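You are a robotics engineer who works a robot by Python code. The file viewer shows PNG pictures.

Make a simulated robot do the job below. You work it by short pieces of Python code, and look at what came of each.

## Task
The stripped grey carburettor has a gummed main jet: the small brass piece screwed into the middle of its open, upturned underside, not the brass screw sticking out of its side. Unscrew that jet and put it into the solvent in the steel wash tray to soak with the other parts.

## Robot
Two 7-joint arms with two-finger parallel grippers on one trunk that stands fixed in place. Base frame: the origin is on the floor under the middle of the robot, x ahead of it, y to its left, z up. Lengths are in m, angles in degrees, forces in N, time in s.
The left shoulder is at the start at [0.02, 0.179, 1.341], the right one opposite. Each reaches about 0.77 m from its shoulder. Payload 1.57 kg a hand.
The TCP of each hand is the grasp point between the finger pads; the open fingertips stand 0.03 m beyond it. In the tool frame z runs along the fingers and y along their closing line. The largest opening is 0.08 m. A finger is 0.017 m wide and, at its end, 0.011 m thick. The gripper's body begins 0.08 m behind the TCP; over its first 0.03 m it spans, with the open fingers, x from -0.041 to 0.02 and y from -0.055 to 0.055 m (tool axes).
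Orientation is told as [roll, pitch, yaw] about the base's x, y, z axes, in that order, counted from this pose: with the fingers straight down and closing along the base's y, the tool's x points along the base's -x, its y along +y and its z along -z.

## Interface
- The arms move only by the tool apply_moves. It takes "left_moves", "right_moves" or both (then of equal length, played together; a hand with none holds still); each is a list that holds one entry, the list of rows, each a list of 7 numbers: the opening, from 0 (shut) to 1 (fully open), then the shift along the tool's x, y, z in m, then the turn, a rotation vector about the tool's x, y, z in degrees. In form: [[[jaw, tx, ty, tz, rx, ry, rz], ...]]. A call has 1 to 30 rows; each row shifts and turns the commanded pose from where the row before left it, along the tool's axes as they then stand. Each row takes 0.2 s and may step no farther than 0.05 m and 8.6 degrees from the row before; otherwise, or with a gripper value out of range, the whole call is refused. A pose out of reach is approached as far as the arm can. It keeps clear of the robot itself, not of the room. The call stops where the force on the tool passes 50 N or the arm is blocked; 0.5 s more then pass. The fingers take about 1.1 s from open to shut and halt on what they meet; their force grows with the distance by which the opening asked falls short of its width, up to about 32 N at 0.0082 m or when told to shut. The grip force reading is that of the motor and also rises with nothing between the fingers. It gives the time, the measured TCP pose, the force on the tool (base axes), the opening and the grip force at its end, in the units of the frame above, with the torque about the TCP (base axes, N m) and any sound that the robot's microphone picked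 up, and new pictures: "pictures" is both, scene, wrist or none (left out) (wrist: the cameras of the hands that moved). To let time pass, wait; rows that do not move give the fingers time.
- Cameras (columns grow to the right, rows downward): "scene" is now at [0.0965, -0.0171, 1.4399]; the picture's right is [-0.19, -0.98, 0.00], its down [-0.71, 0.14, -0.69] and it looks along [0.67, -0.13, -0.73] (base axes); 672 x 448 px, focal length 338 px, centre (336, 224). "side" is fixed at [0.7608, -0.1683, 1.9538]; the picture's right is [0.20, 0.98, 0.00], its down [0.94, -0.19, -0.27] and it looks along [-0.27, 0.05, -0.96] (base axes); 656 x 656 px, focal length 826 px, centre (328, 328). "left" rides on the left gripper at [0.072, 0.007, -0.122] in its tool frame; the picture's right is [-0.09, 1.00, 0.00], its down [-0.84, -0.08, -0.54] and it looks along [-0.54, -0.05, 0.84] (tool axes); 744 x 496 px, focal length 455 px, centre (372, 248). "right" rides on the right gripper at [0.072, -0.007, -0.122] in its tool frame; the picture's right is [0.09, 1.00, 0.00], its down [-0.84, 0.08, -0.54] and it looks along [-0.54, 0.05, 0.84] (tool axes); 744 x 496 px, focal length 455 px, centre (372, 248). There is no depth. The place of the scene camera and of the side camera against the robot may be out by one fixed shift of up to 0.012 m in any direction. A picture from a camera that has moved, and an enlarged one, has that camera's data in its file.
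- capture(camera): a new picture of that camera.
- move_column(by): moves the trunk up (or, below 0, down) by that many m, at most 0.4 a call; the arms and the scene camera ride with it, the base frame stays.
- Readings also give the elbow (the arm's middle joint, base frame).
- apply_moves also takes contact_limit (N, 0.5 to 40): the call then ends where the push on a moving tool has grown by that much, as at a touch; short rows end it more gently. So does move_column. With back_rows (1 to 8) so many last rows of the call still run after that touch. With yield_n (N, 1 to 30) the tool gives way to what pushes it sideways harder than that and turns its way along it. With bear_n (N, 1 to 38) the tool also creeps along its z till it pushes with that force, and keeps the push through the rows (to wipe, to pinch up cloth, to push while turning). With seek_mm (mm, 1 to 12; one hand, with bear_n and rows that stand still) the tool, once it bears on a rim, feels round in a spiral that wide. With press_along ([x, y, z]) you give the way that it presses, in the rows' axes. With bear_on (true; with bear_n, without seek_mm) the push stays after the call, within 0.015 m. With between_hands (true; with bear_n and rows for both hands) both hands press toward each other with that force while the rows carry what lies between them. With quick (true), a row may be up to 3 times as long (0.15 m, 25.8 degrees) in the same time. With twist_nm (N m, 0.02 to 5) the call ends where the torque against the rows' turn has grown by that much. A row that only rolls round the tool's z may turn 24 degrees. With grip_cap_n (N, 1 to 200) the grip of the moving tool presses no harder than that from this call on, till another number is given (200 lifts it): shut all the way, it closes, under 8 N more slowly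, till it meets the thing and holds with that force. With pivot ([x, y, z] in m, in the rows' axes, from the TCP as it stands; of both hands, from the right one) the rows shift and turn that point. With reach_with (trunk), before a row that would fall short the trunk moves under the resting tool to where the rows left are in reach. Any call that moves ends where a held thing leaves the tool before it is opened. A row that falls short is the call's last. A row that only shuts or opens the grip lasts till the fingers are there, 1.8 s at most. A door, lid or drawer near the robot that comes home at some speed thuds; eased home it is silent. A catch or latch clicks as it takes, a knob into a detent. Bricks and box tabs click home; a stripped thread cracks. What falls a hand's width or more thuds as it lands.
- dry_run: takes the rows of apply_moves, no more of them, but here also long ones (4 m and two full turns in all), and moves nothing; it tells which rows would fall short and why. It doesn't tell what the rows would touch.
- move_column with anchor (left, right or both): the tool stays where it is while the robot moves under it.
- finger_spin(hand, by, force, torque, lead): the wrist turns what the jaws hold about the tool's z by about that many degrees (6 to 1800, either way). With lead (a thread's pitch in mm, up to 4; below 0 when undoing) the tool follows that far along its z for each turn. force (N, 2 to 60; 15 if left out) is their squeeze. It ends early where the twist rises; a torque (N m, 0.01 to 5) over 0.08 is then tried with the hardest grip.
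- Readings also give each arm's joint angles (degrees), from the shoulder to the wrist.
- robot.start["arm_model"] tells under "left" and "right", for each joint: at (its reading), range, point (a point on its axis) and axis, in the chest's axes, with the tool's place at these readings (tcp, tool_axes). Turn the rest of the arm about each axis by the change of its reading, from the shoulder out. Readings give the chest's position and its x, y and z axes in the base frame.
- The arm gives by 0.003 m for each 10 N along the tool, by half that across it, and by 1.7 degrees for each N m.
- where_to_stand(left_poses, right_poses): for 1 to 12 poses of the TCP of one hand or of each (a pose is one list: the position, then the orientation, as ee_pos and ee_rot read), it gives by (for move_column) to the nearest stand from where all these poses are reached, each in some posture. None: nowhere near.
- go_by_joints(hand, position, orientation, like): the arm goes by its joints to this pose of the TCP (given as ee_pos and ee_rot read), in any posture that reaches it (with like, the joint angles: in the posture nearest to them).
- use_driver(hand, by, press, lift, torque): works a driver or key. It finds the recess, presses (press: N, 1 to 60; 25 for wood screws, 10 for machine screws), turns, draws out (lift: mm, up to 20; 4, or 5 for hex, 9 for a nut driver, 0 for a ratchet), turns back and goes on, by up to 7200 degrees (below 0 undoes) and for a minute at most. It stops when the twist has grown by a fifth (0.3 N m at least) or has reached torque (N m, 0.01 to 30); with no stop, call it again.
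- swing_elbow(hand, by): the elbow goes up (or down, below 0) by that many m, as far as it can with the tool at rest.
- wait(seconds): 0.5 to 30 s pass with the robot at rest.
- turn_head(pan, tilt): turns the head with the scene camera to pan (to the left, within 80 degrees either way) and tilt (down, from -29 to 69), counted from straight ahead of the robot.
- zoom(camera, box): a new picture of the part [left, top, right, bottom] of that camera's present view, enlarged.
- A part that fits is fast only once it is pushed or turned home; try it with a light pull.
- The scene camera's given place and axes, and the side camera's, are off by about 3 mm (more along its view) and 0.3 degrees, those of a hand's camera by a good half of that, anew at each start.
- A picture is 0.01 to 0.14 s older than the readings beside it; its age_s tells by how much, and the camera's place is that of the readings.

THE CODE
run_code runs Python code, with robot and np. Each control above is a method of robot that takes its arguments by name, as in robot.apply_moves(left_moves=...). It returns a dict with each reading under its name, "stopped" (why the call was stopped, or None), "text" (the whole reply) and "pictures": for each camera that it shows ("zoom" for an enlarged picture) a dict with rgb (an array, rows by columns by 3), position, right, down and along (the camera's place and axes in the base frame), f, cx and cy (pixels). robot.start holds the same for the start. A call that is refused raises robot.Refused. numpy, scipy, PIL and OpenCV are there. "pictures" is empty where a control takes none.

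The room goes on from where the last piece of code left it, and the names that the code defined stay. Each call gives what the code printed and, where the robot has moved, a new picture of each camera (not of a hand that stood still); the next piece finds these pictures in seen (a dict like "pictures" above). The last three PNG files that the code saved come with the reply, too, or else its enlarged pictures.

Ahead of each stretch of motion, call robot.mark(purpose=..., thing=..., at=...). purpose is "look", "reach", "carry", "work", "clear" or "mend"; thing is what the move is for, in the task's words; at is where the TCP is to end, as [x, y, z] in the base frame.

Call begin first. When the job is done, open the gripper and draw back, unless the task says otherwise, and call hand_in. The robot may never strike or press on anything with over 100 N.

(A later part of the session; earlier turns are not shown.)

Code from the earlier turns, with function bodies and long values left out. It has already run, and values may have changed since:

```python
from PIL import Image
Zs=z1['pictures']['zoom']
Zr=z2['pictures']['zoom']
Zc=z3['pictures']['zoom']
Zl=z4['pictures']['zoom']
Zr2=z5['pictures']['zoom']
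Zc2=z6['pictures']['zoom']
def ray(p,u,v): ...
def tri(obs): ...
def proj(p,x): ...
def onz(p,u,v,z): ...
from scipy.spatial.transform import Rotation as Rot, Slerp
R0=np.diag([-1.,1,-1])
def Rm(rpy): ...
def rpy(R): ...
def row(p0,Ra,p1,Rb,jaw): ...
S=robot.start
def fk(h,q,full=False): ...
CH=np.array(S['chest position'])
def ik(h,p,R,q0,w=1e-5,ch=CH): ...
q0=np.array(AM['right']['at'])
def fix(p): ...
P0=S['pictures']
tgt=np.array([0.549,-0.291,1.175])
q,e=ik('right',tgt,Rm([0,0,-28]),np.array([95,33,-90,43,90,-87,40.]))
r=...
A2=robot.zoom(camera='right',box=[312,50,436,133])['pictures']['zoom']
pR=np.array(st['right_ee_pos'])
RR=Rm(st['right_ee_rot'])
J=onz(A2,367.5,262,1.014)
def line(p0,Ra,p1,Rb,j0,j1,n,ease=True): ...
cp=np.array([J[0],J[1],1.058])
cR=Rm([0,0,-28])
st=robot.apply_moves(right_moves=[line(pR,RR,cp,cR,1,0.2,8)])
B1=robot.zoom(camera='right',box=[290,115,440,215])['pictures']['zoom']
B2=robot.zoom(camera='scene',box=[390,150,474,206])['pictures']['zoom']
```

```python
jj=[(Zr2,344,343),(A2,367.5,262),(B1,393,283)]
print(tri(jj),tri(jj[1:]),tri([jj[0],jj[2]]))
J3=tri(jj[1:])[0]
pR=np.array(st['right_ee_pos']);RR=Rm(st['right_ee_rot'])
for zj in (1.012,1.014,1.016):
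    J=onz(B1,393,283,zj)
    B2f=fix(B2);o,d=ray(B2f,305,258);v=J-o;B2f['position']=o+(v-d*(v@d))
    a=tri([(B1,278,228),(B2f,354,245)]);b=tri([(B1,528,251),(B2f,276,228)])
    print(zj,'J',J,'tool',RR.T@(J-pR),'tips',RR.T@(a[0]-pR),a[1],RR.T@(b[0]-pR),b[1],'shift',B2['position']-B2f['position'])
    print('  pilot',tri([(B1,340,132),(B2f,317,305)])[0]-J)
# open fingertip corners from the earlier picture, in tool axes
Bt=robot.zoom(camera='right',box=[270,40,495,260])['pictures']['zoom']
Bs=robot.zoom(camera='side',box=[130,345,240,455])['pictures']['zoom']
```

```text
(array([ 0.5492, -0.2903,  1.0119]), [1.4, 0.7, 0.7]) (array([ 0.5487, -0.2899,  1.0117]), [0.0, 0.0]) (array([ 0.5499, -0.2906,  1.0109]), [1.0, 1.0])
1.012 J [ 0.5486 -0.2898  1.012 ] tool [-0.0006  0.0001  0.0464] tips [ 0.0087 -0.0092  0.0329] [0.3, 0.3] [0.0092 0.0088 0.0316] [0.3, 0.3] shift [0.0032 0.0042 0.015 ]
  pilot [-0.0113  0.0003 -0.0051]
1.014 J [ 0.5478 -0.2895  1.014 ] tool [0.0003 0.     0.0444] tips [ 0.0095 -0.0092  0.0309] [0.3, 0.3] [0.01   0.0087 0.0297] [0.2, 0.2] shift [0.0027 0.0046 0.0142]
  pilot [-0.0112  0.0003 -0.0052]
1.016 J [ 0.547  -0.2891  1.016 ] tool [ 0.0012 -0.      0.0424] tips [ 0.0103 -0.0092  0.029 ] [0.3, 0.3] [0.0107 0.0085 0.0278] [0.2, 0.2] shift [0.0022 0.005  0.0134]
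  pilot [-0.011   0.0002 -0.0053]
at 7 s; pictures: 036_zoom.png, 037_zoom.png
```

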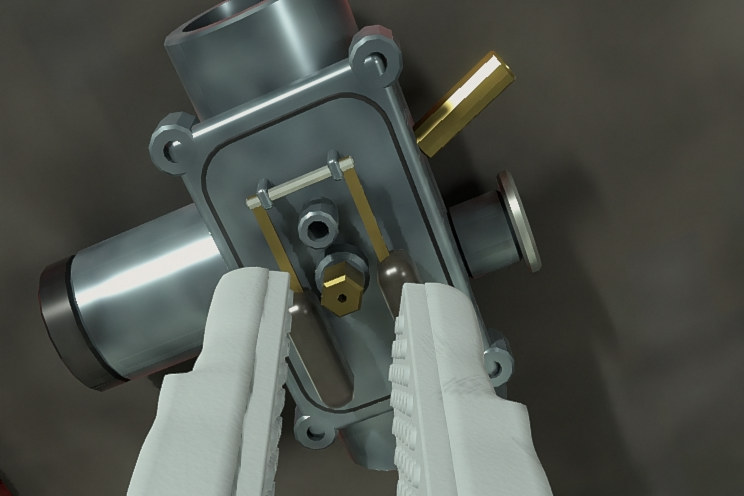

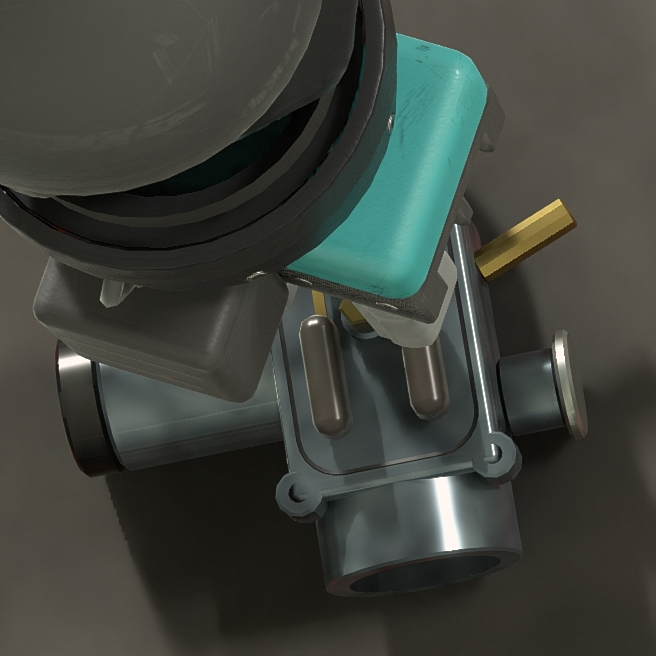

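```python
J=onz(B1,393,283,1.0125)
B2f=fix(B2);o,d=ray(B2f,305,258);v=J-o;B2f['position']=o+(v-d*(v@d))
Zc2f=fix(Zc2);o,d=ray(Zc2f,298,152);v=J-o;Zc2f['position']=o+(v-d*(v@d))
Zsf=fix(Zs);o,d=ray(Zsf,359,304);v=J-o;Zsf['position']=o+(v-d*(v@d))
Zlf=dict(Zl);o,d=ray(Zlf,283,351);v=J-o;Zlf['position']=o+(v-d*(v@d))
for uv in [(303,360),(339,355),(403,355),(439,350)]: print('float side',onz(Zsf,*uv,J[2]-0.008)-J)
def top(p,uv,yc,rad=0.0033):
    o,d=ray(p,*uv);o=(o-J)[1:];d=d[1:]/np.linalg.norm(d[1:])
    z=o[1]+d[1]*(yc-o[0])/d[0]
    return z-rad/abs(d[0])+rad
print('float tops',top(Zc2f,(226,139),0.0098),top(Zc2f,(341,125),-0.0098),top(Zlf,(346,380),0.0098),top(Zlf,(258,385),-0.0098))
print('jet base near corner',tri([(B1,401,203),(B2f,299,293)])[0]-J)
p0=np.array(S['right_ee_pos']);Ra=Rm(S['right_ee_rot'])
for uv in [(660,35),(620,197)]:
    o,d=ray(Zr,*uv);o=Ra.T@(o-p0);d=Ra.T@d
    print('tip corner',o+d*(0.0315-o[2])/d[2])
for uv in [(278,228),(528,251)]:
    o,d=ray(B1,*uv);o=RR.T@(o-pR);d=RR.T@d
    print('tip corner now',o+d*(0.0315-o[2])/d[2])
for uv in [(398,246),(433,268),(428,305),(388,320),(352,298),(358,261)]:
    d=onz(B1,*uv,J[2])-J;print(round(np.linalg.norm(d),4),np.degrees(np.arctan2(d[1],d[0]))%60)
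```

```text
float side [ 0.0069 -0.0133 -0.008 ]
float side [ 0.0073 -0.0063 -0.008 ]
float side [ 0.0097  0.0057 -0.008 ]
float side [ 0.0101  0.0127 -0.008 ]
float tops -0.0026636058828047714 -0.003942011611661064 -0.0019234015068460859 -0.0026696461906102415
jet base near corner [-0.0034  0.0017 -0.0076]
tip corner [0.0087 0.04   0.0315]
tip corner [-0.0072  0.0399  0.0315]
tip corner now [ 0.0093 -0.0089  0.0315]
tip corner now [0.0092 0.009  0.0315]
0.0031 29.889124618345164
0.0034 29.22240598749056
0.0034 33.22026323136314
0.0032 29.88912461834447
0.0035 28.738077259142003
0.0033 33.22026323136143
at 7 s; pictures: none, as the robot has not moved
```

```python
import cv2
from scipy.spatial import ConvexHull
def anch(p,uv):
    q=dict(p);o,d=ray(q,*uv);v=J-o;q['position']=o+(v-d*(v@d));return q
Zrf=anch(Zr,(391,328));A2f=anch(A2,(367.5,262))
u=np.random.default_rng(0).normal(size=(600,3));u/=np.linalg.norm(u,axis=1)[:,None]
def rbox(x0,x1,yc,w,z0,z1,r):
    c=np.array([[x,y,z] for x in(x0+r,x1-r) for y in(yc-w/2+r,yc+w/2-r) for z in(z0+r,z1-r)])
    return (c[:,None]+r*u[None]).reshape(-1,3)/1000+J
def projs(p,X):
    v=X-p['position'];z=v@p['along'];return np.c_[p['cx']+p['f']*(v@p['right'])/z,p['cy']+p['f']*(v@p['down'])/z]
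def show(par,name):
    ims=[]
    for p,box in ((Zc2f,(150,50,380,280)),(Zlf,(220,250,430,460)),(Zrf,(300,255,460,415)),(Zsf,(290,275,460,445))):
        s=560/(box[2]-box[0])
        im=cv2.resize(np.clip(p['rgb'][box[1]:box[3],box[0]:box[2]]*1.6,0,255).astype(np.uint8),(560,560),interpolation=cv2.INTER_CUBIC)
        if par:
          for yc in (9.5,-9.5):
            q=(projs(p,rbox(par[0],par[1],yc+par[6],par[2],par[3],par[4],par[5]))-box[:2])*s
            cv2.polylines(im,[q[ConvexHull(q).vertices].round().astype(np.int32)],True,(255,0,0),1)
        ims.append(im)
    Image.fromarray(np.vstack([np.hstack(ims[:2]),np.hstack(ims[2:])])).save(name)
show((1.5,25,7,-13,-3,3,0),'f1.png')
```

```text
at 7 s; pictures: f1.png
```

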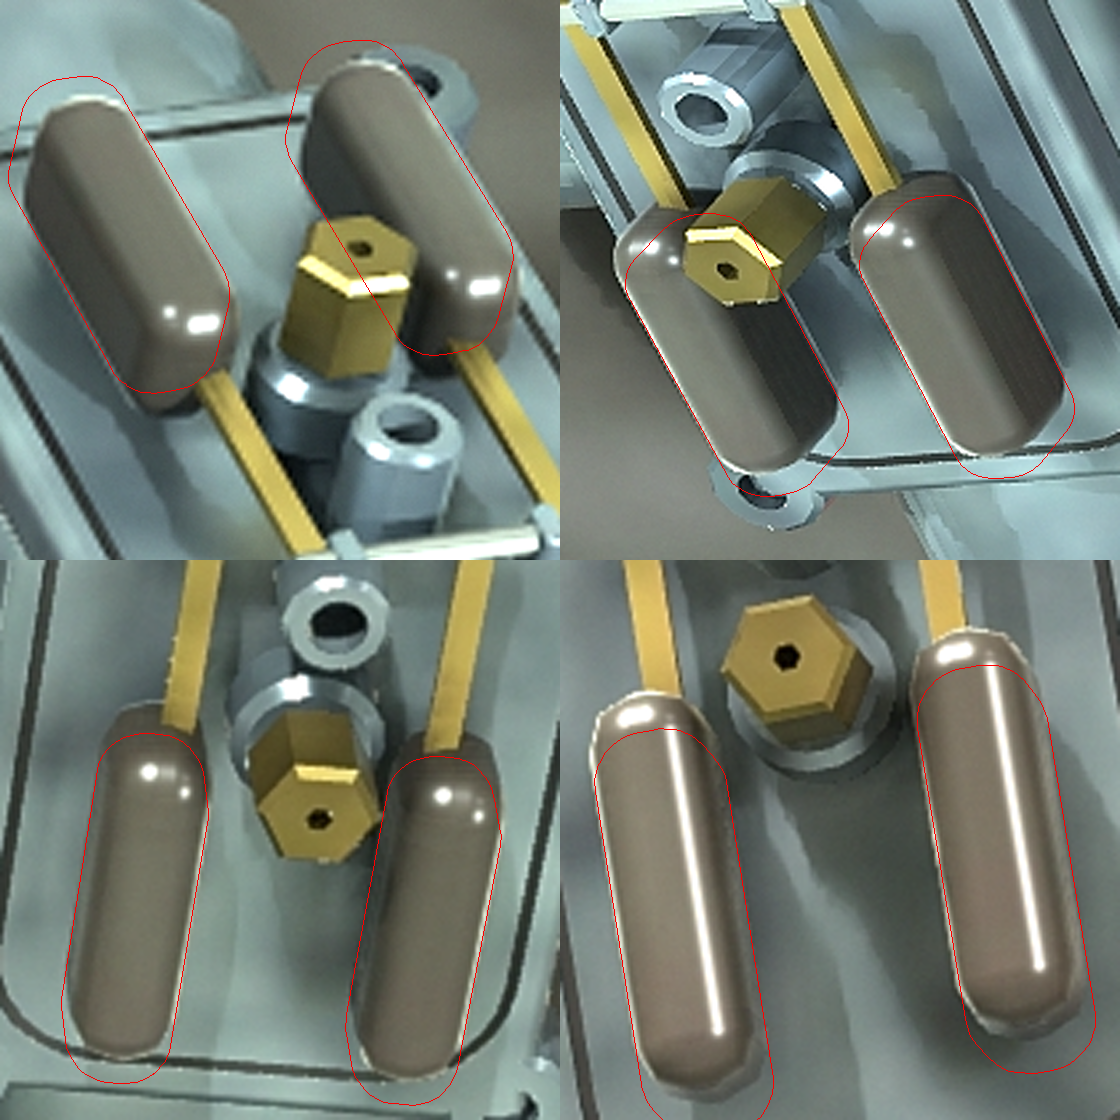

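```python
show((-0.8,22.5,6.5,-12.5,-3,2.8,0),'f1.png')
```

```text
at 7 s; pictures: f1.png
```

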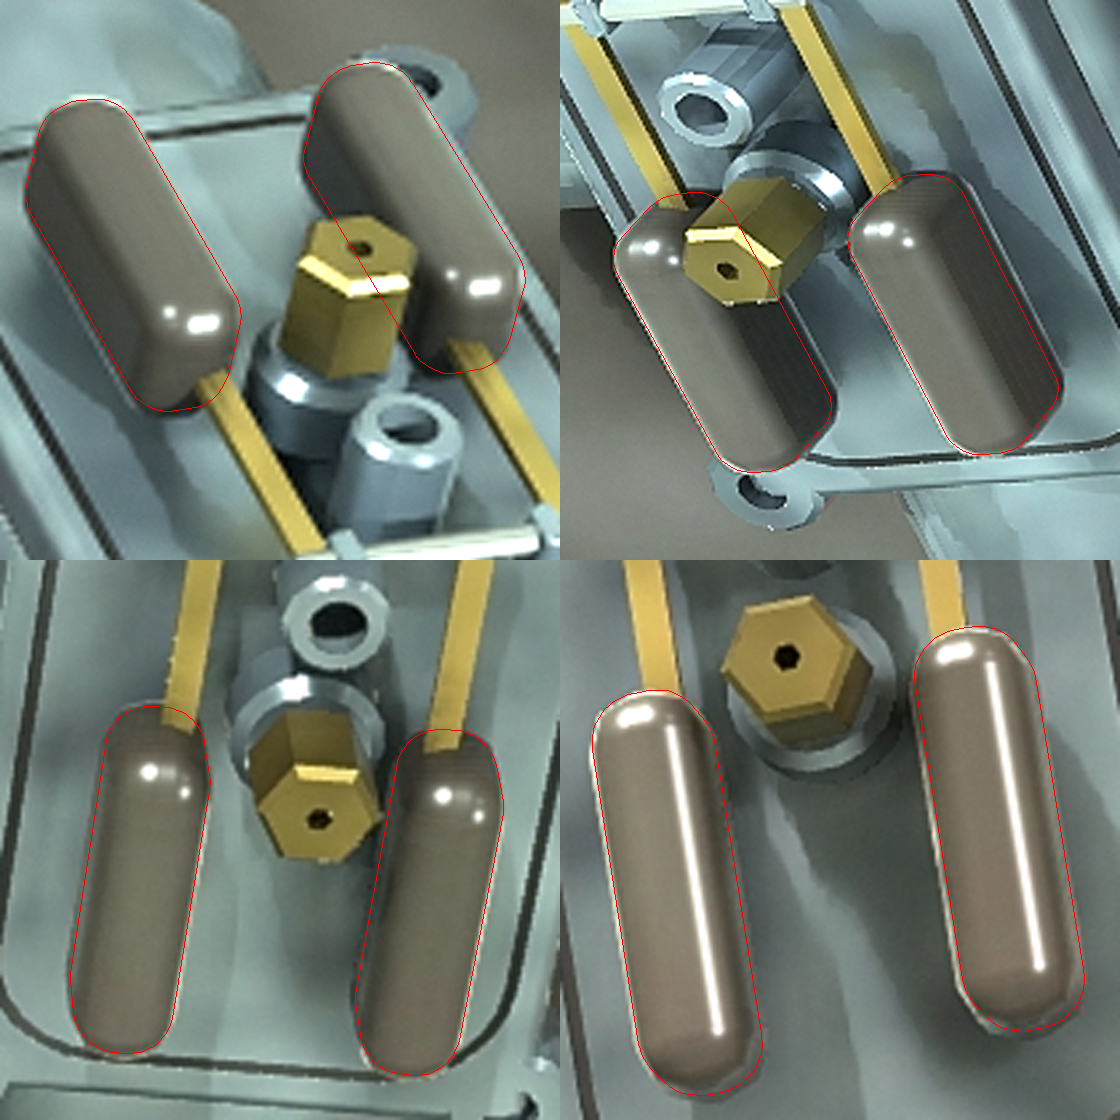

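```python
robot.mark(purpose='reach',thing='main jet',at=[0.5492,-0.2900,1.042])
st=robot.apply_moves(right_moves=[[[0.2,-0.0006,0.0001,0.005,0,0,0.6],[0.2,-0.0006,0.0001,0.005,0,0,0.6],[0.2,0,0,0.003,0,0,0],[0.2,0,0,0.0018,0,0,0],[0.2,0,0,0.0012,0,0,0]]],contact_limit=2.5)
def rep(st):
    print(st['stopped'],'|',' | '.join(l for l in st['text'].split('\n') if not l.startswith(('left','chest axes','head','trunk','right_elbow'))))
rep(st)
def look():
    a=robot.zoom(camera='right',box=[305,135,429,218])['pictures']['zoom']
    b=robot.zoom(camera='scene',box=[402,164,456,200])['pictures']['zoom']
    return a,b
C1,C2=look()
```

```text
None | clock: 8.0 | right_ee_pos: [0.5486, -0.2895, 1.0434] | right_ee_rot: [-0.4, 0.0, -28.8] | right_ft_force: [0.3, 0.0, -0.2] | right_torque: [0.0, -0.01, 0.0] | right_grip_width: 0.0164 | right_grip_force: 0.0 | right_joint angles: [79.0, 29.9, -85.1, 38.1, 84.4, -82.3, 37.1] | right joints allow a turn about the tool's z of: [130.0, -210.0] | chest position: [-0.0008, 0.0002, 1.342]
at 8 s; pictures: scene, right, side, 039_zoom.png, 040_zoom.png
```

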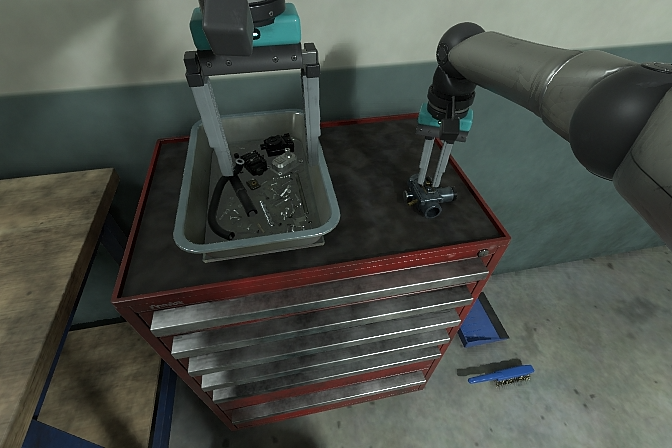

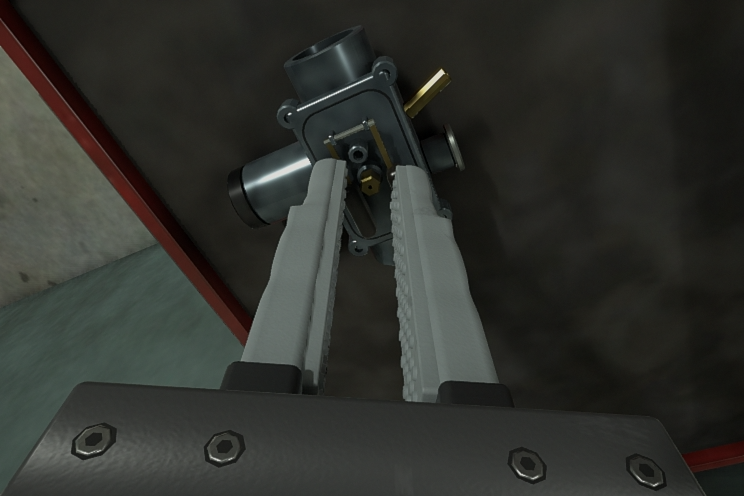

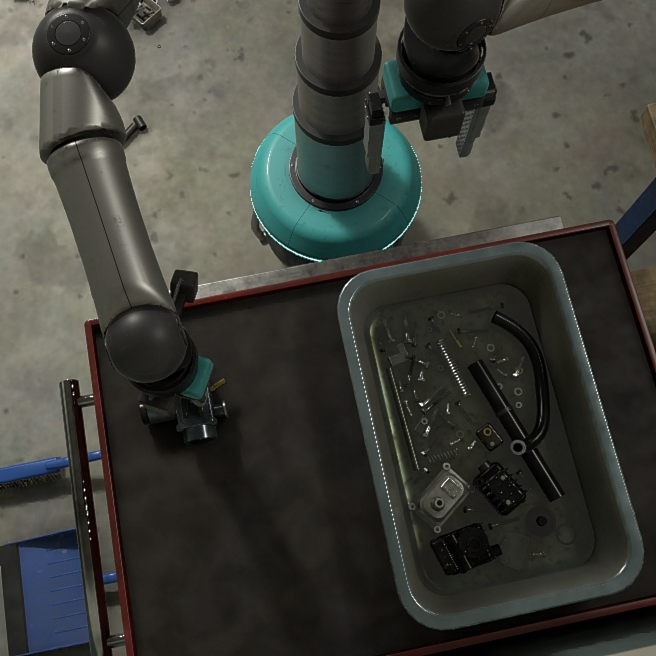

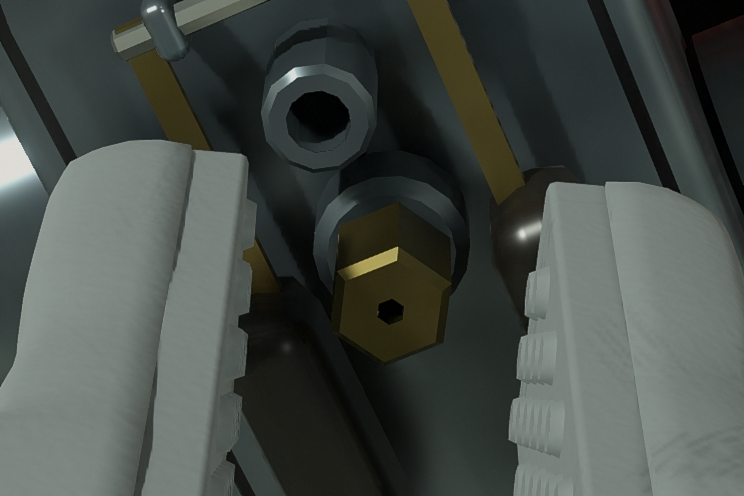

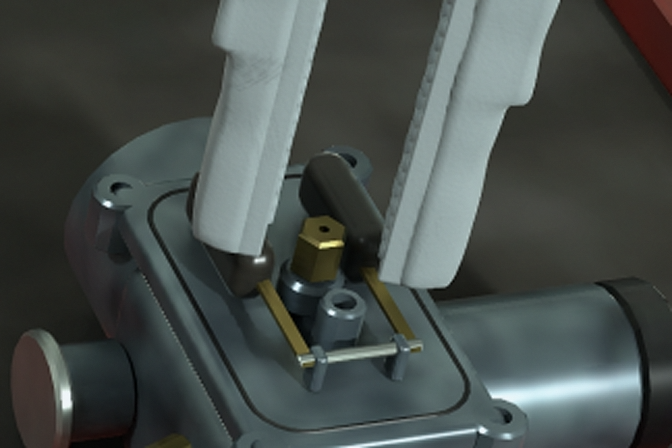

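```python
def meas(st,a,b,ja,jb,ta,tb,zj=1.0125):
    p=np.array(st['right_ee_pos']);R=Rm(st['right_ee_rot'])
    Jx=onz(a,*ja,zj);bf=fix(b);o,d=ray(bf,*jb);v=Jx-o;bf['position']=o+(v-d*(v@d))
    print('J',Jx,'tool',R.T@(Jx-p))
    for x,y in zip(ta,tb):
        t=tri([(a,*x),(bf,*y)]);print(' tip',R.T@(t[0]-p),'rel jet',R.T@(t[0]-Jx),t[1])
meas(st,C1,C2,(390,311),(324,229),[(246,153),(548,182)],[(380,284),(261,255)])
```

```text
J [ 0.5487 -0.2899  1.0125] tool [-0.0003 -0.      0.0309]
 tip [ 0.0086 -0.0096  0.0322] rel jet [ 0.0089 -0.0096  0.0013] [0.1, 0.1]
 tip [0.0091 0.0084 0.0306] rel jet [ 0.0094  0.0085 -0.0003] [0.1, 0.1]
at 8 s; pictures: none, as the robot has not moved
```

```python
robot.mark(purpose='reach',thing='main jet',at=[0.5494,-0.2896,1.0415])
st=robot.apply_moves(right_moves=[[[0.2,-0.0007,0.0003,0.0010,0,0,0.3],[0.2,0,0,0.0007,0,0,0]]],contact_limit=2.5);rep(st)
if st['stopped'] is None:
    st=robot.apply_moves(right_moves=[[[0,0,0,0,0,0,0]]],grip_cap_n=25);rep(st)
D1,D2=look()
```

```text
None | clock: 8.8 | right_ee_pos: [0.5494, -0.2897, 1.0414] | right_ee_rot: [-0.2, 0.1, -29.3] | right_ft_force: [0.2, -0.1, -0.7] | right_torque: [-0.04, 0.01, -0.01] | right_grip_width: 0.0163 | right_grip_force: 0.0 | right_joint angles: [78.8, 29.3, -85.0, 37.0, 84.4, -82.0, 37.0] | right joints allow a turn about the tool's z of: [130.0, -210.0] | chest position: [-0.0009, 0.0001, 1.342]
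None | clock: 9.7 | right_ee_pos: [0.5494, -0.2896, 1.0414] | right_ee_rot: [-0.2, 0.1, -29.3] | right_ft_force: [0.6, -0.9, -0.2] | right_mean force: [0.06, -0.06, 0.39] | right_torque: [-0.01, 0.09, 0.02] | right_grip_width: 0.0062 | right_grip_force: 29.6 | right_joint angles: [78.8, 29.3, -85.0, 37.0, 84.4, -82.0, 37.0] | right joints allow a turn about the tool's z of: [130.0, -210.0] | chest position: [-0.0008, 0.0002, 1.342]
at 10 s; pictures: scene, right, side, 044_zoom.png, 045_zoom.png
```

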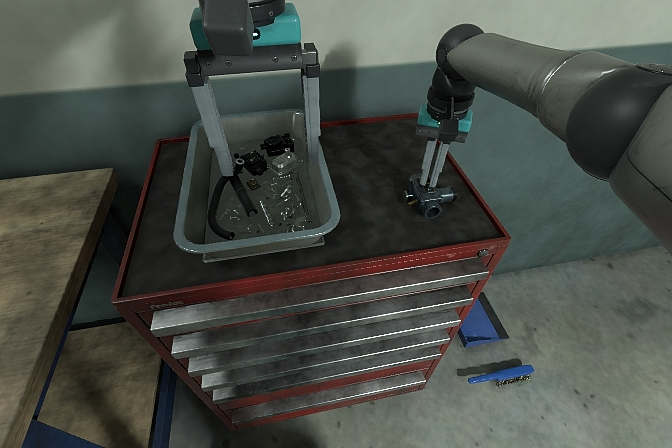

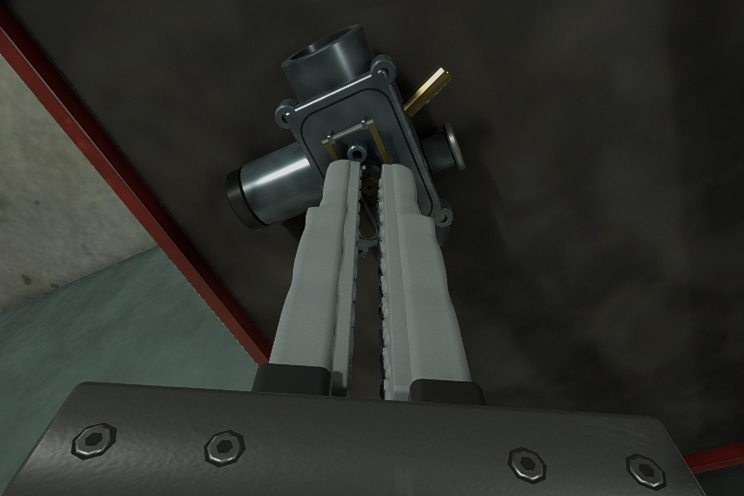

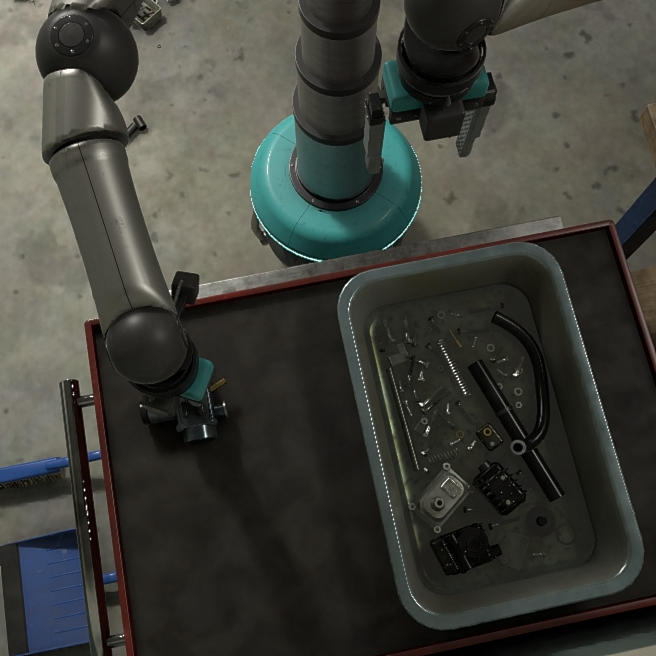

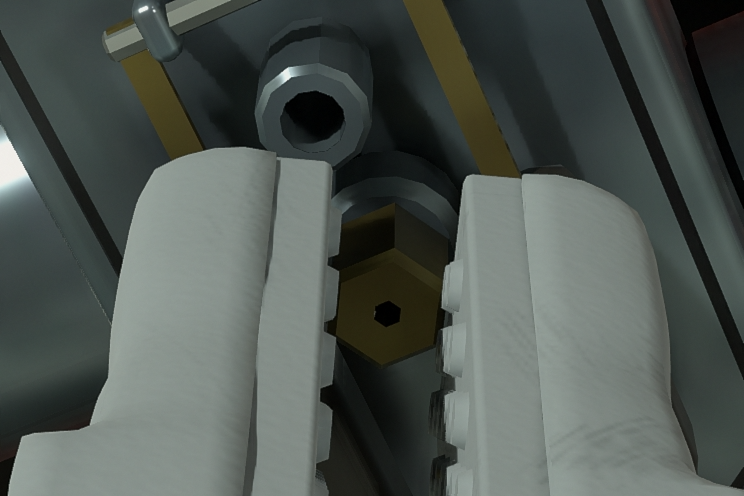

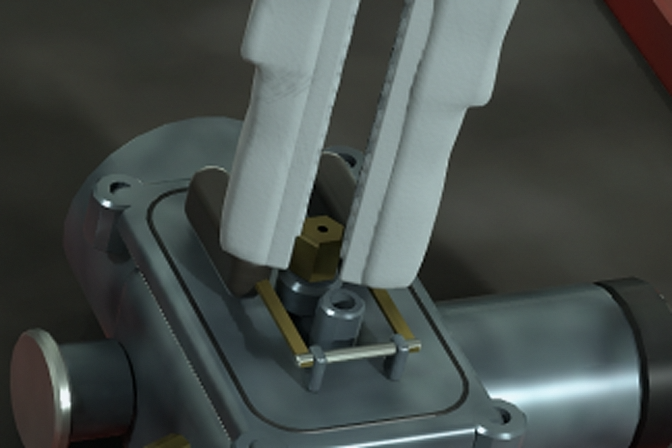

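```python
robot.mark(purpose='work',thing='main jet',at=[0.5494,-0.2896,1.0415])
st=robot.apply_moves(right_moves=[[[0,0,0,0,0,0,-a] for a in (3,4,4,4)]],twist_nm=0.4);rep(st)
E1,E2=look()
```

```text
None | clock: 10.9 | right_ee_pos: [0.5498, -0.2901, 1.0414] | right_ee_rot: [-0.1, 0.1, -14.3] | right_ft_force: [-0.8, 0.1, -0.1] | right_torque: [-0.01, 0.04, -0.02] | right_grip_width: 0.0062 | right_grip_force: 29.1 | right_joint angles: [78.7, 29.0, -84.3, 36.3, 83.9, -82.2, 21.6] | right joints allow a turn about the tool's z of: [150.0, -190.0] | chest position: [-0.0009, 0.0003, 1.342]
at 11 s; pictures: scene, right, side, 048_zoom.png, 049_zoom.png
```

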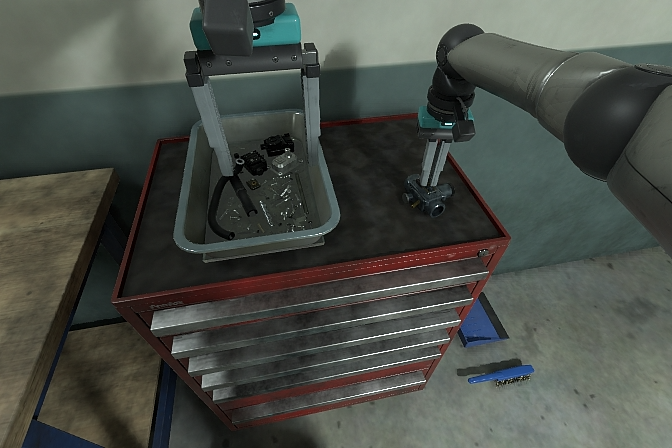

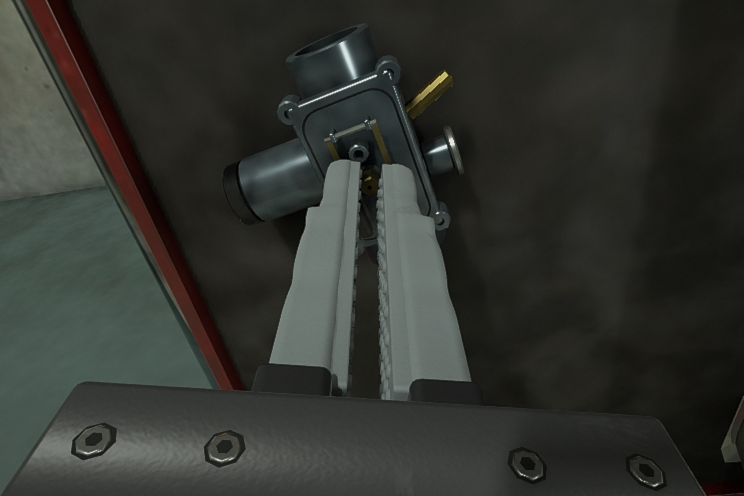

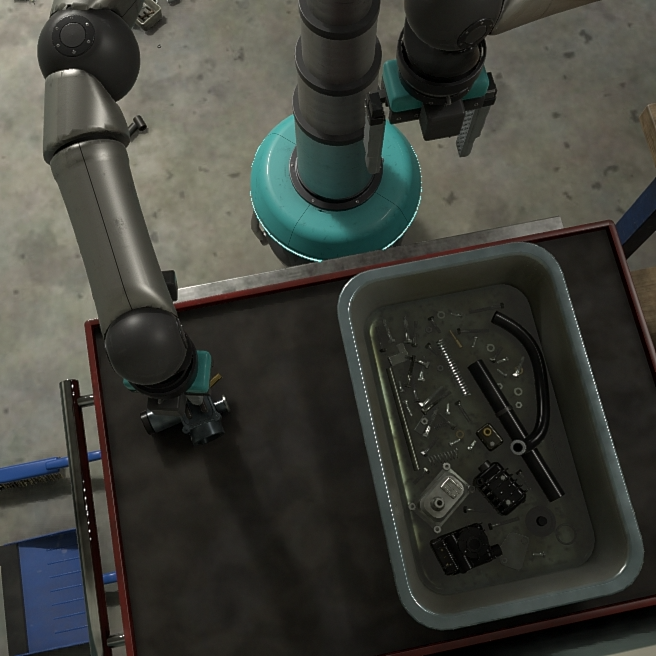

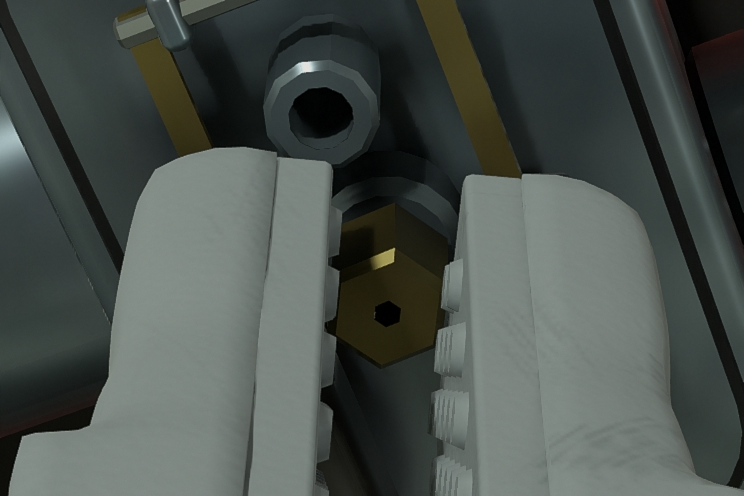

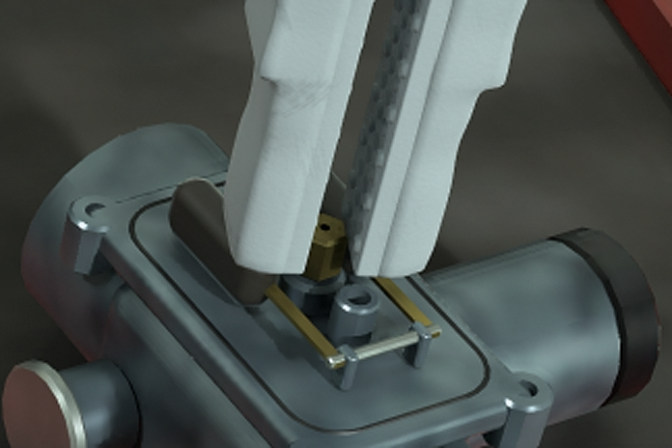

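```python
Zcf=anch(Zc,(291,142))
c=tri([(Zrf,407,72),(Zcf,325,333),(Zlf,278,73)]);print('spigot face',c[0]-J,c[1])
def circ(c,r,ax,n=40):
    t=np.linspace(0,2*np.pi,n);a=np.zeros((n,3));i,j=[k for k in range(3) if k!=ax]
    a[:,i]=r*np.cos(t);a[:,j]=r*np.sin(t);return a+c
ims=[]
for p in (Zrf,Zcf,Zlf,Zsf):
    im=np.clip(p['rgb']*1.7,0,255).astype(np.uint8).copy()
    for X in (circ(c[0],0.016,0),circ(c[0]+[0.018,0,0],0.016,0)):
        cv2.polylines(im,[projs(p,X).round().astype(np.int32)],True,(255,0,0),1)
    o=np.zeros((560,744,3),np.uint8);h=min(560,im.shape[0]);o[:h,:im.shape[1]]=im[:h];ims.append(o)
Image.fromarray(np.vstack([np.hstack(ims[:2]),np.hstack(ims[2:])])).save('f2.png')
print('mat corner',tri([(fix(P0['side']),93,327),(P0['right'],307,85)]))
Ps,Pc,Pl=fix(P0['side']),fix(P0['scene']),P0['left']
for z in (1.03,1.04,1.05,1.06,1.07):
    print(z,'near rim',onz(Ps,440,254,z)[0].round(3),onz(Pl,430,131,z)[0].round(3),onz(Pc,255,246,z)[0].round(3),'right rim',onz(Ps,360,430,z)[1].round(3),onz(Pl,285,300,z)[1].round(3),onz(Pc,333,190,z)[1].round(3),'left rim',onz(Ps,600,400,z)[1].round(3))
```

```text
spigot face [-0.0457 -0.0001 -0.036 ] [0.3, 0.3, 0.2]
mat corner (array([ 0.4292, -0.4014,  0.9653]), [0.2, 0.2])
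1.03 near rim 0.443 0.441 0.438 right rim -0.111 -0.106 -0.106 left rim 0.158
1.04 near rim 0.447 0.438 0.429 right rim -0.112 -0.103 -0.104 left rim 0.155
1.05 near rim 0.45 0.434 0.42 right rim -0.113 -0.099 -0.102 left rim 0.151
1.06 near rim 0.454 0.431 0.411 right rim -0.113 -0.096 -0.1 left rim 0.147
1.07 near rim 0.457 0.428 0.403 right rim -0.114 -0.093 -0.098 left rim 0.144
at 11 s; pictures: f2.png
```

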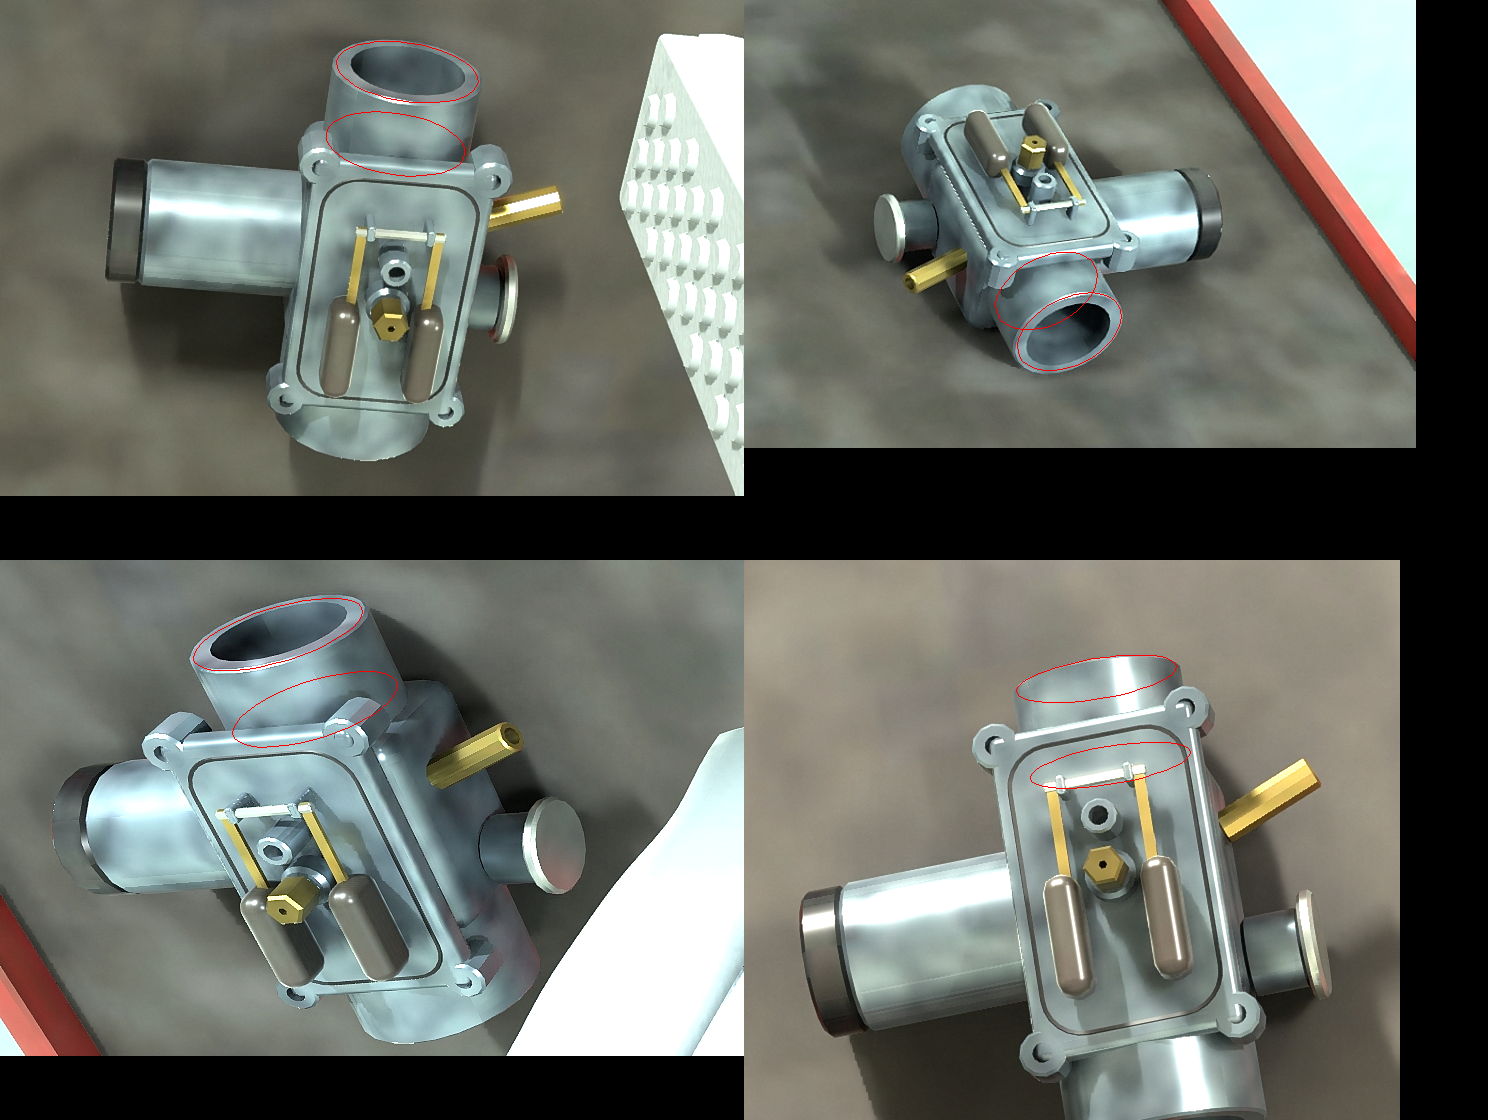

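```python
Jw=np.array([0.5495,-0.2900,1.0140])
def Rz(a): return Rot.from_euler('z',a,degrees=True).as_matrix()
def Rx(a): return Rot.from_euler('x',a,degrees=True).as_matrix()
def Ry(a): return Rot.from_euler('y',a,degrees=True).as_matrix()
def lgrip(psi,a,p,back=0):
    R=Rz(psi)@Rx(-a)@Ry(-(90-p))@R0
    tip=Jw+Rz(psi)@np.array([-0.0365,0,-0.037])
    return tip-(0.03+back)*R[:,2],R
qL=np.array(st['left_joint angles']);pL=np.array(st['left_ee_pos']);RL=Rm(st['left_ee_rot'])
for psi in (0,-6,-10,-14):
  for a in (10,16):
    for p in (35,42):
        P,R=lgrip(psi,a,p);w=P-0.21*R[:,2]
        q,e=ik('left',P,R,np.array([60,-10,-70,35,-80,30,-60.]))
        t=robot.dry_run(left_moves=[[row(pL,RL,*lgrip(psi,a,p,0.04),0.6),[0.6,0,0,0.04,0,0,0]]])['text']
        print(psi,a,p,'d',np.linalg.norm(w-[0.019,0.179,1.342]).round(3),q.round(0),round(e,4),'cam',(P+R@[0.072,0.007,-0.122]).round(3),t[:200])
```

```text
0 10 35 d 0.582 [  64.  -23. -106.   51. -164.   57.  -72.] 0.0472 cam [ 0.347 -0.278  1.004] left hand would fall short: row 1, 2 (row 1: the arm would meet the robot's body; short by 0.049 m and 8.0 degrees; no clear posture reaches the last pose from here; with reach_with the robot looks fo
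0 10 42 d 0.581 [  61.  -23.  -97.   49. -164.   57.  -82.] 0.0414 cam [ 0.352 -0.275  1.023] left hand would fall short: row 1, 2 (row 1: joint 2 at its end (1 is at the shoulder); short by 0.043 m and 6.0 degrees; no clear posture reaches the last pose from here; with reach_with the robot lo
0 16 35 d 0.573 [  65.  -23. -108.   51. -164.   55.  -66.] 0.0396 cam [ 0.347 -0.275  1.002] left hand would fall short: row 1, 2 (row 1: joint 2 at its end (1 is at the shoulder); short by 0.031 m and 5.0 degrees; no clear posture reaches the last pose from here; with reach_with the robot lo
0 16 42 d 0.57 [  61.  -23.  -98.   48. -164.   54.  -76.] 0.0315 cam [ 0.352 -0.27   1.021] left hand would fall short: row 1, 2 (row 1: joint 2 at its end (1 is at the shoulder); short by 0.024 m and 3.0 degrees; no clear posture reaches the last pose from here; with reach_with the robot lo
-6 10 35 d 0.566 [  64.  -23. -107.   50. -164.   54.  -75.] 0.0322 cam [ 0.35  -0.257  1.004] left hand would fall short: row 1, 2 (row 1: joint 2 at its end (1 is at the shoulder); short by 0.022 m and 3.0 degrees; no clear posture reaches the last pose from here; with reach_with the robot lo
-6 10 42 d 0.566 [  60.  -23.  -96.   47. -164.   54.  -87.] 0.0274 cam [ 0.355 -0.254  1.023] left hand would fall short: row 1, 2 (row 1: joint 2 at its end (1 is at the shoulder); short by 0.017 m and 2.0 degrees; no clear posture reaches the last pose from here; with reach_with the robot lo
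-6 16 35 d 0.558 [  65.  -23. -109.   49. -164.   51.  -68.] 0.0249 cam [ 0.35  -0.254  1.002] left hand would fall short: row 1, 2 (row 1: joint 2, 5 at its end (1 is at the shoulder); short by 0.007 m and 1.0 degrees; no clear posture reaches the last pose from here; with reach_with the robot
-6 16 42 d 0.557 [  60.  -23.  -97.   46. -164.   50.  -82.] 0.0177 cam [ 0.355 -0.249  1.021] left hand would fall short: row 2 (row 2: the arm would meet the robot's body; short by 0.035 m and 0.0 degrees; no clear posture reaches the last pose from here; with reach_with the robot looks for a
-10 10 35 d 0.557 [  64.  -23. -108.   49. -164.   51.  -76.] 0.0225 cam [ 0.352 -0.243  1.004] left hand would fall short: row 1, 2 (row 1: joint 2, 5 at its end (1 is at the shoulder); short by 0.004 m and 1.0 degrees; the last pose is in reach with the trunk moved by -0.15 m; with reach_with 
-10 10 42 d 0.558 [  60.  -23.  -95.   46. -164.   52.  -91.] 0.0184 cam [ 0.358 -0.241  1.023] left hand would fall short: row 2 (row 2: the arm would meet the robot's body; short by 0.038 m and 0.0 degrees; no clear posture reaches the last pose from here; with reach_with the robot looks for a
-10 16 35 d 0.549 [  65.  -23. -111.   48. -164.   48.  -69.] 0.0154 cam [ 0.353 -0.241  1.002] left hand would fall short: row 2 (row 2: joint 2, 5 at its end (1 is at the shoulder); short by 0.025 m and 0.0 degrees; the last pose is in reach with the trunk moved by -0.1 m; with reach_with the 
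-10 16 42 d 0.549 [  60.  -23.  -95.   45. -164.   48.  -87.] 0.0089 cam [ 0.358 -0.236  1.021] left hand would fall short: row 2 (row 2: the arm would meet the robot's body; short by 0.016 m and 0.0 degrees; the last pose is in reach with the trunk moved by -0.1 m; with reach_with the robot loo
-14 10 35 d 0.548 [  65.  -23. -109.   48. -164.   48.  -78.] 0.013 cam [ 0.356 -0.23   1.004] left hand would fall short: row 2 (row 2: joint 2, 5 at its end (1 is at the shoulder); short by 0.019 m and 0.0 degrees; the last pose is in reach with the trunk moved by -0.1 m; with reach_with the 
-14 10 42 d 0.55 [  59.  -23.  -93.   45. -164.   49.  -96.] 0.0099 cam [ 0.361 -0.227  1.023] left hand would fall short: row 2 (row 2: joint 2 at its end (1 is at the shoulder); short by 0.018 m and 0.0 degrees; the last pose is in reach with the trunk moved by -0.1 m; with reach_with the rob
-14 16 35 d 0.542 [  66.  -23. -112.   47. -164.   45.  -70.] 0.0064 cam [ 0.357 -0.227  1.002] left hand would fall short: row 2 (row 2: joint 2, 5 at its end (1 is at the shoulder); short by 0.006 m and 0.0 degrees; the last pose is in reach with the trunk moved by -0.05 m; with reach_with the
-14 16 42 d 0.543 [  58.  -23.  -92.   43. -164.   45.  -93.] 0.0008 cam [ 0.363 -0.223  1.021] every row is in reach
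at 11 s; pictures: scene, side
```

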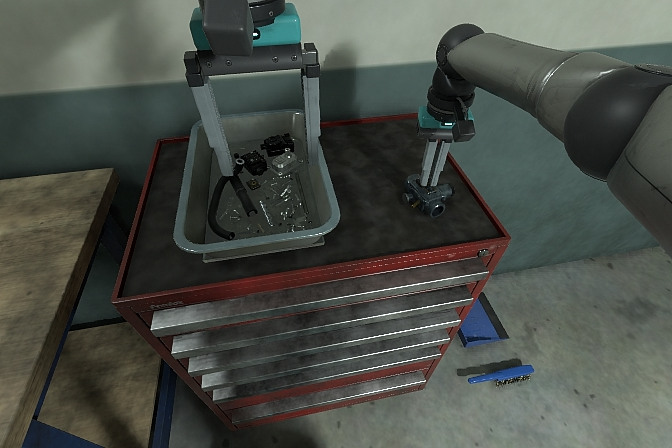

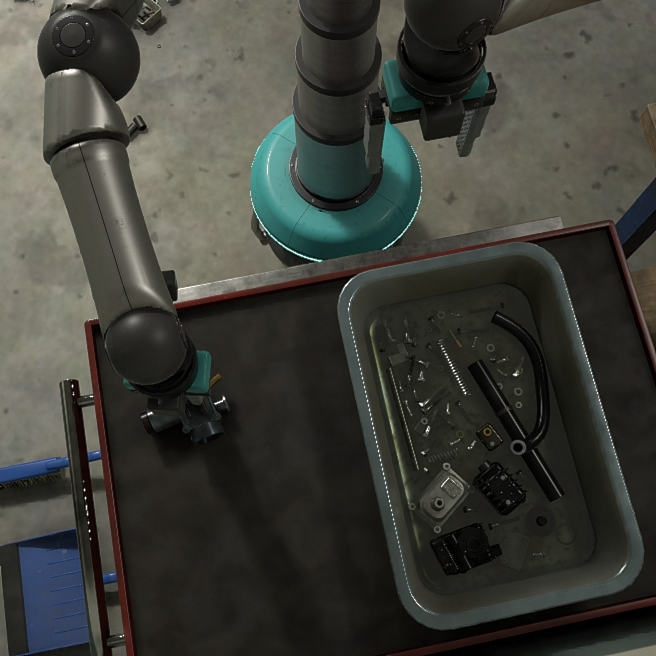

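```python
for z in (1.32,1.34,1.36,1.38): print(z,onz(Ps,442,136,z)-pL,onz(Ps,440,115,z)-pL)
hold=[0,0,0,0,0,0,0]
for psi in (-14,-16,-18):
  for a in (14,18):
    for p in (38,42):
        P,R=lgrip(psi,a,p)
        dz=13.5-psi
        Lr=[row(pL,RL,*lgrip(psi,a,p,0.04),0.6),[0.6,0,0,0.04,0,0,0],[0.6,0,0,0,0,0,0],[0.6,0,0,0,0,0,0],[0.6,0,-0.002,0.003,0,0,0],[0.6,0,-0.002,0.003,0,0,0]]
        Rr=[[0,0,0,0,0,0,dz],hold,[0,0,0,0,0,0,-90],[0,0,0,0,0,0,-90],hold,hold]
        t=robot.dry_run(left_moves=[Lr],right_moves=[Rr])['text']
        print(psi,a,p,t[:130],'...',t[t.find('right hand'):][:130] if 'right hand' in t else '')
G1=robot.zoom(camera='side',box=[350,10,520,180])['pictures']['zoom']
G2=robot.zoom(camera='scene',box=[340,70,565,225])['pictures']['zoom']
```

```text
1.32 [ 0.0421 -0.0041  0.0846] [ 0.0227 -0.0011  0.0846]
1.34 [ 0.0523 -0.0093  0.1046] [ 0.0335 -0.0064  0.1046]
1.36 [ 0.0625 -0.0145  0.1246] [ 0.0443 -0.0117  0.1246]
1.38 [ 0.0727 -0.0197  0.1446] [ 0.0551 -0.017   0.1446]
-14 14 38 left hand would fall short: row 2, 3, 4, 5, 6 (row 2: joint 2 at its end (1 is at the shoulder); short by 0.007 m and 0.0 degrees; ... 
-14 14 42 left hand would fall short: row 2, 3, 4, 5, 6 (row 2: joint 2 at its end (1 is at the shoulder); short by 0.006 m and 0.0 degrees; ... 
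-14 18 38 left hand would fall short: row 5, 6 (row 5: the arm would meet the robot's body; short by 0.003 m and 0.0 degrees; the last pose  ... 
-14 18 42 left hand would fall short: row 6 (row 6: the arm would meet the robot's body; short by 0.005 m and 0.0 degrees; the last pose is  ... 
-16 14 38 left hand would fall short: row 5, 6 (row 5: the arm would meet the robot's body; short by 0.004 m and 0.0 degrees; the last pose  ... 
-16 14 42 left hand would fall short: row 5, 6 (row 5: the arm would meet the robot's body; short by 0.004 m and 0.0 degrees; the last pose  ... 
-16 18 38 every row is in reach ... 
-16 18 42 every row is in reach ... 
-18 14 38 left hand would fall short: row 6 (row 6: the arm would meet the robot's body; short by 0.003 m and 0.0 degrees; the last pose is  ... 
-18 14 42 left hand would fall short: row 6 (row 6: the arm would meet the robot's body; short by 0.003 m and 0.0 degrees; the last pose is  ... 
-18 18 38 every row is in reach ... 
-18 18 42 every row is in reach ...
at 11 s; pictures: scene, side, 080_zoom.png, 081_zoom.png
```

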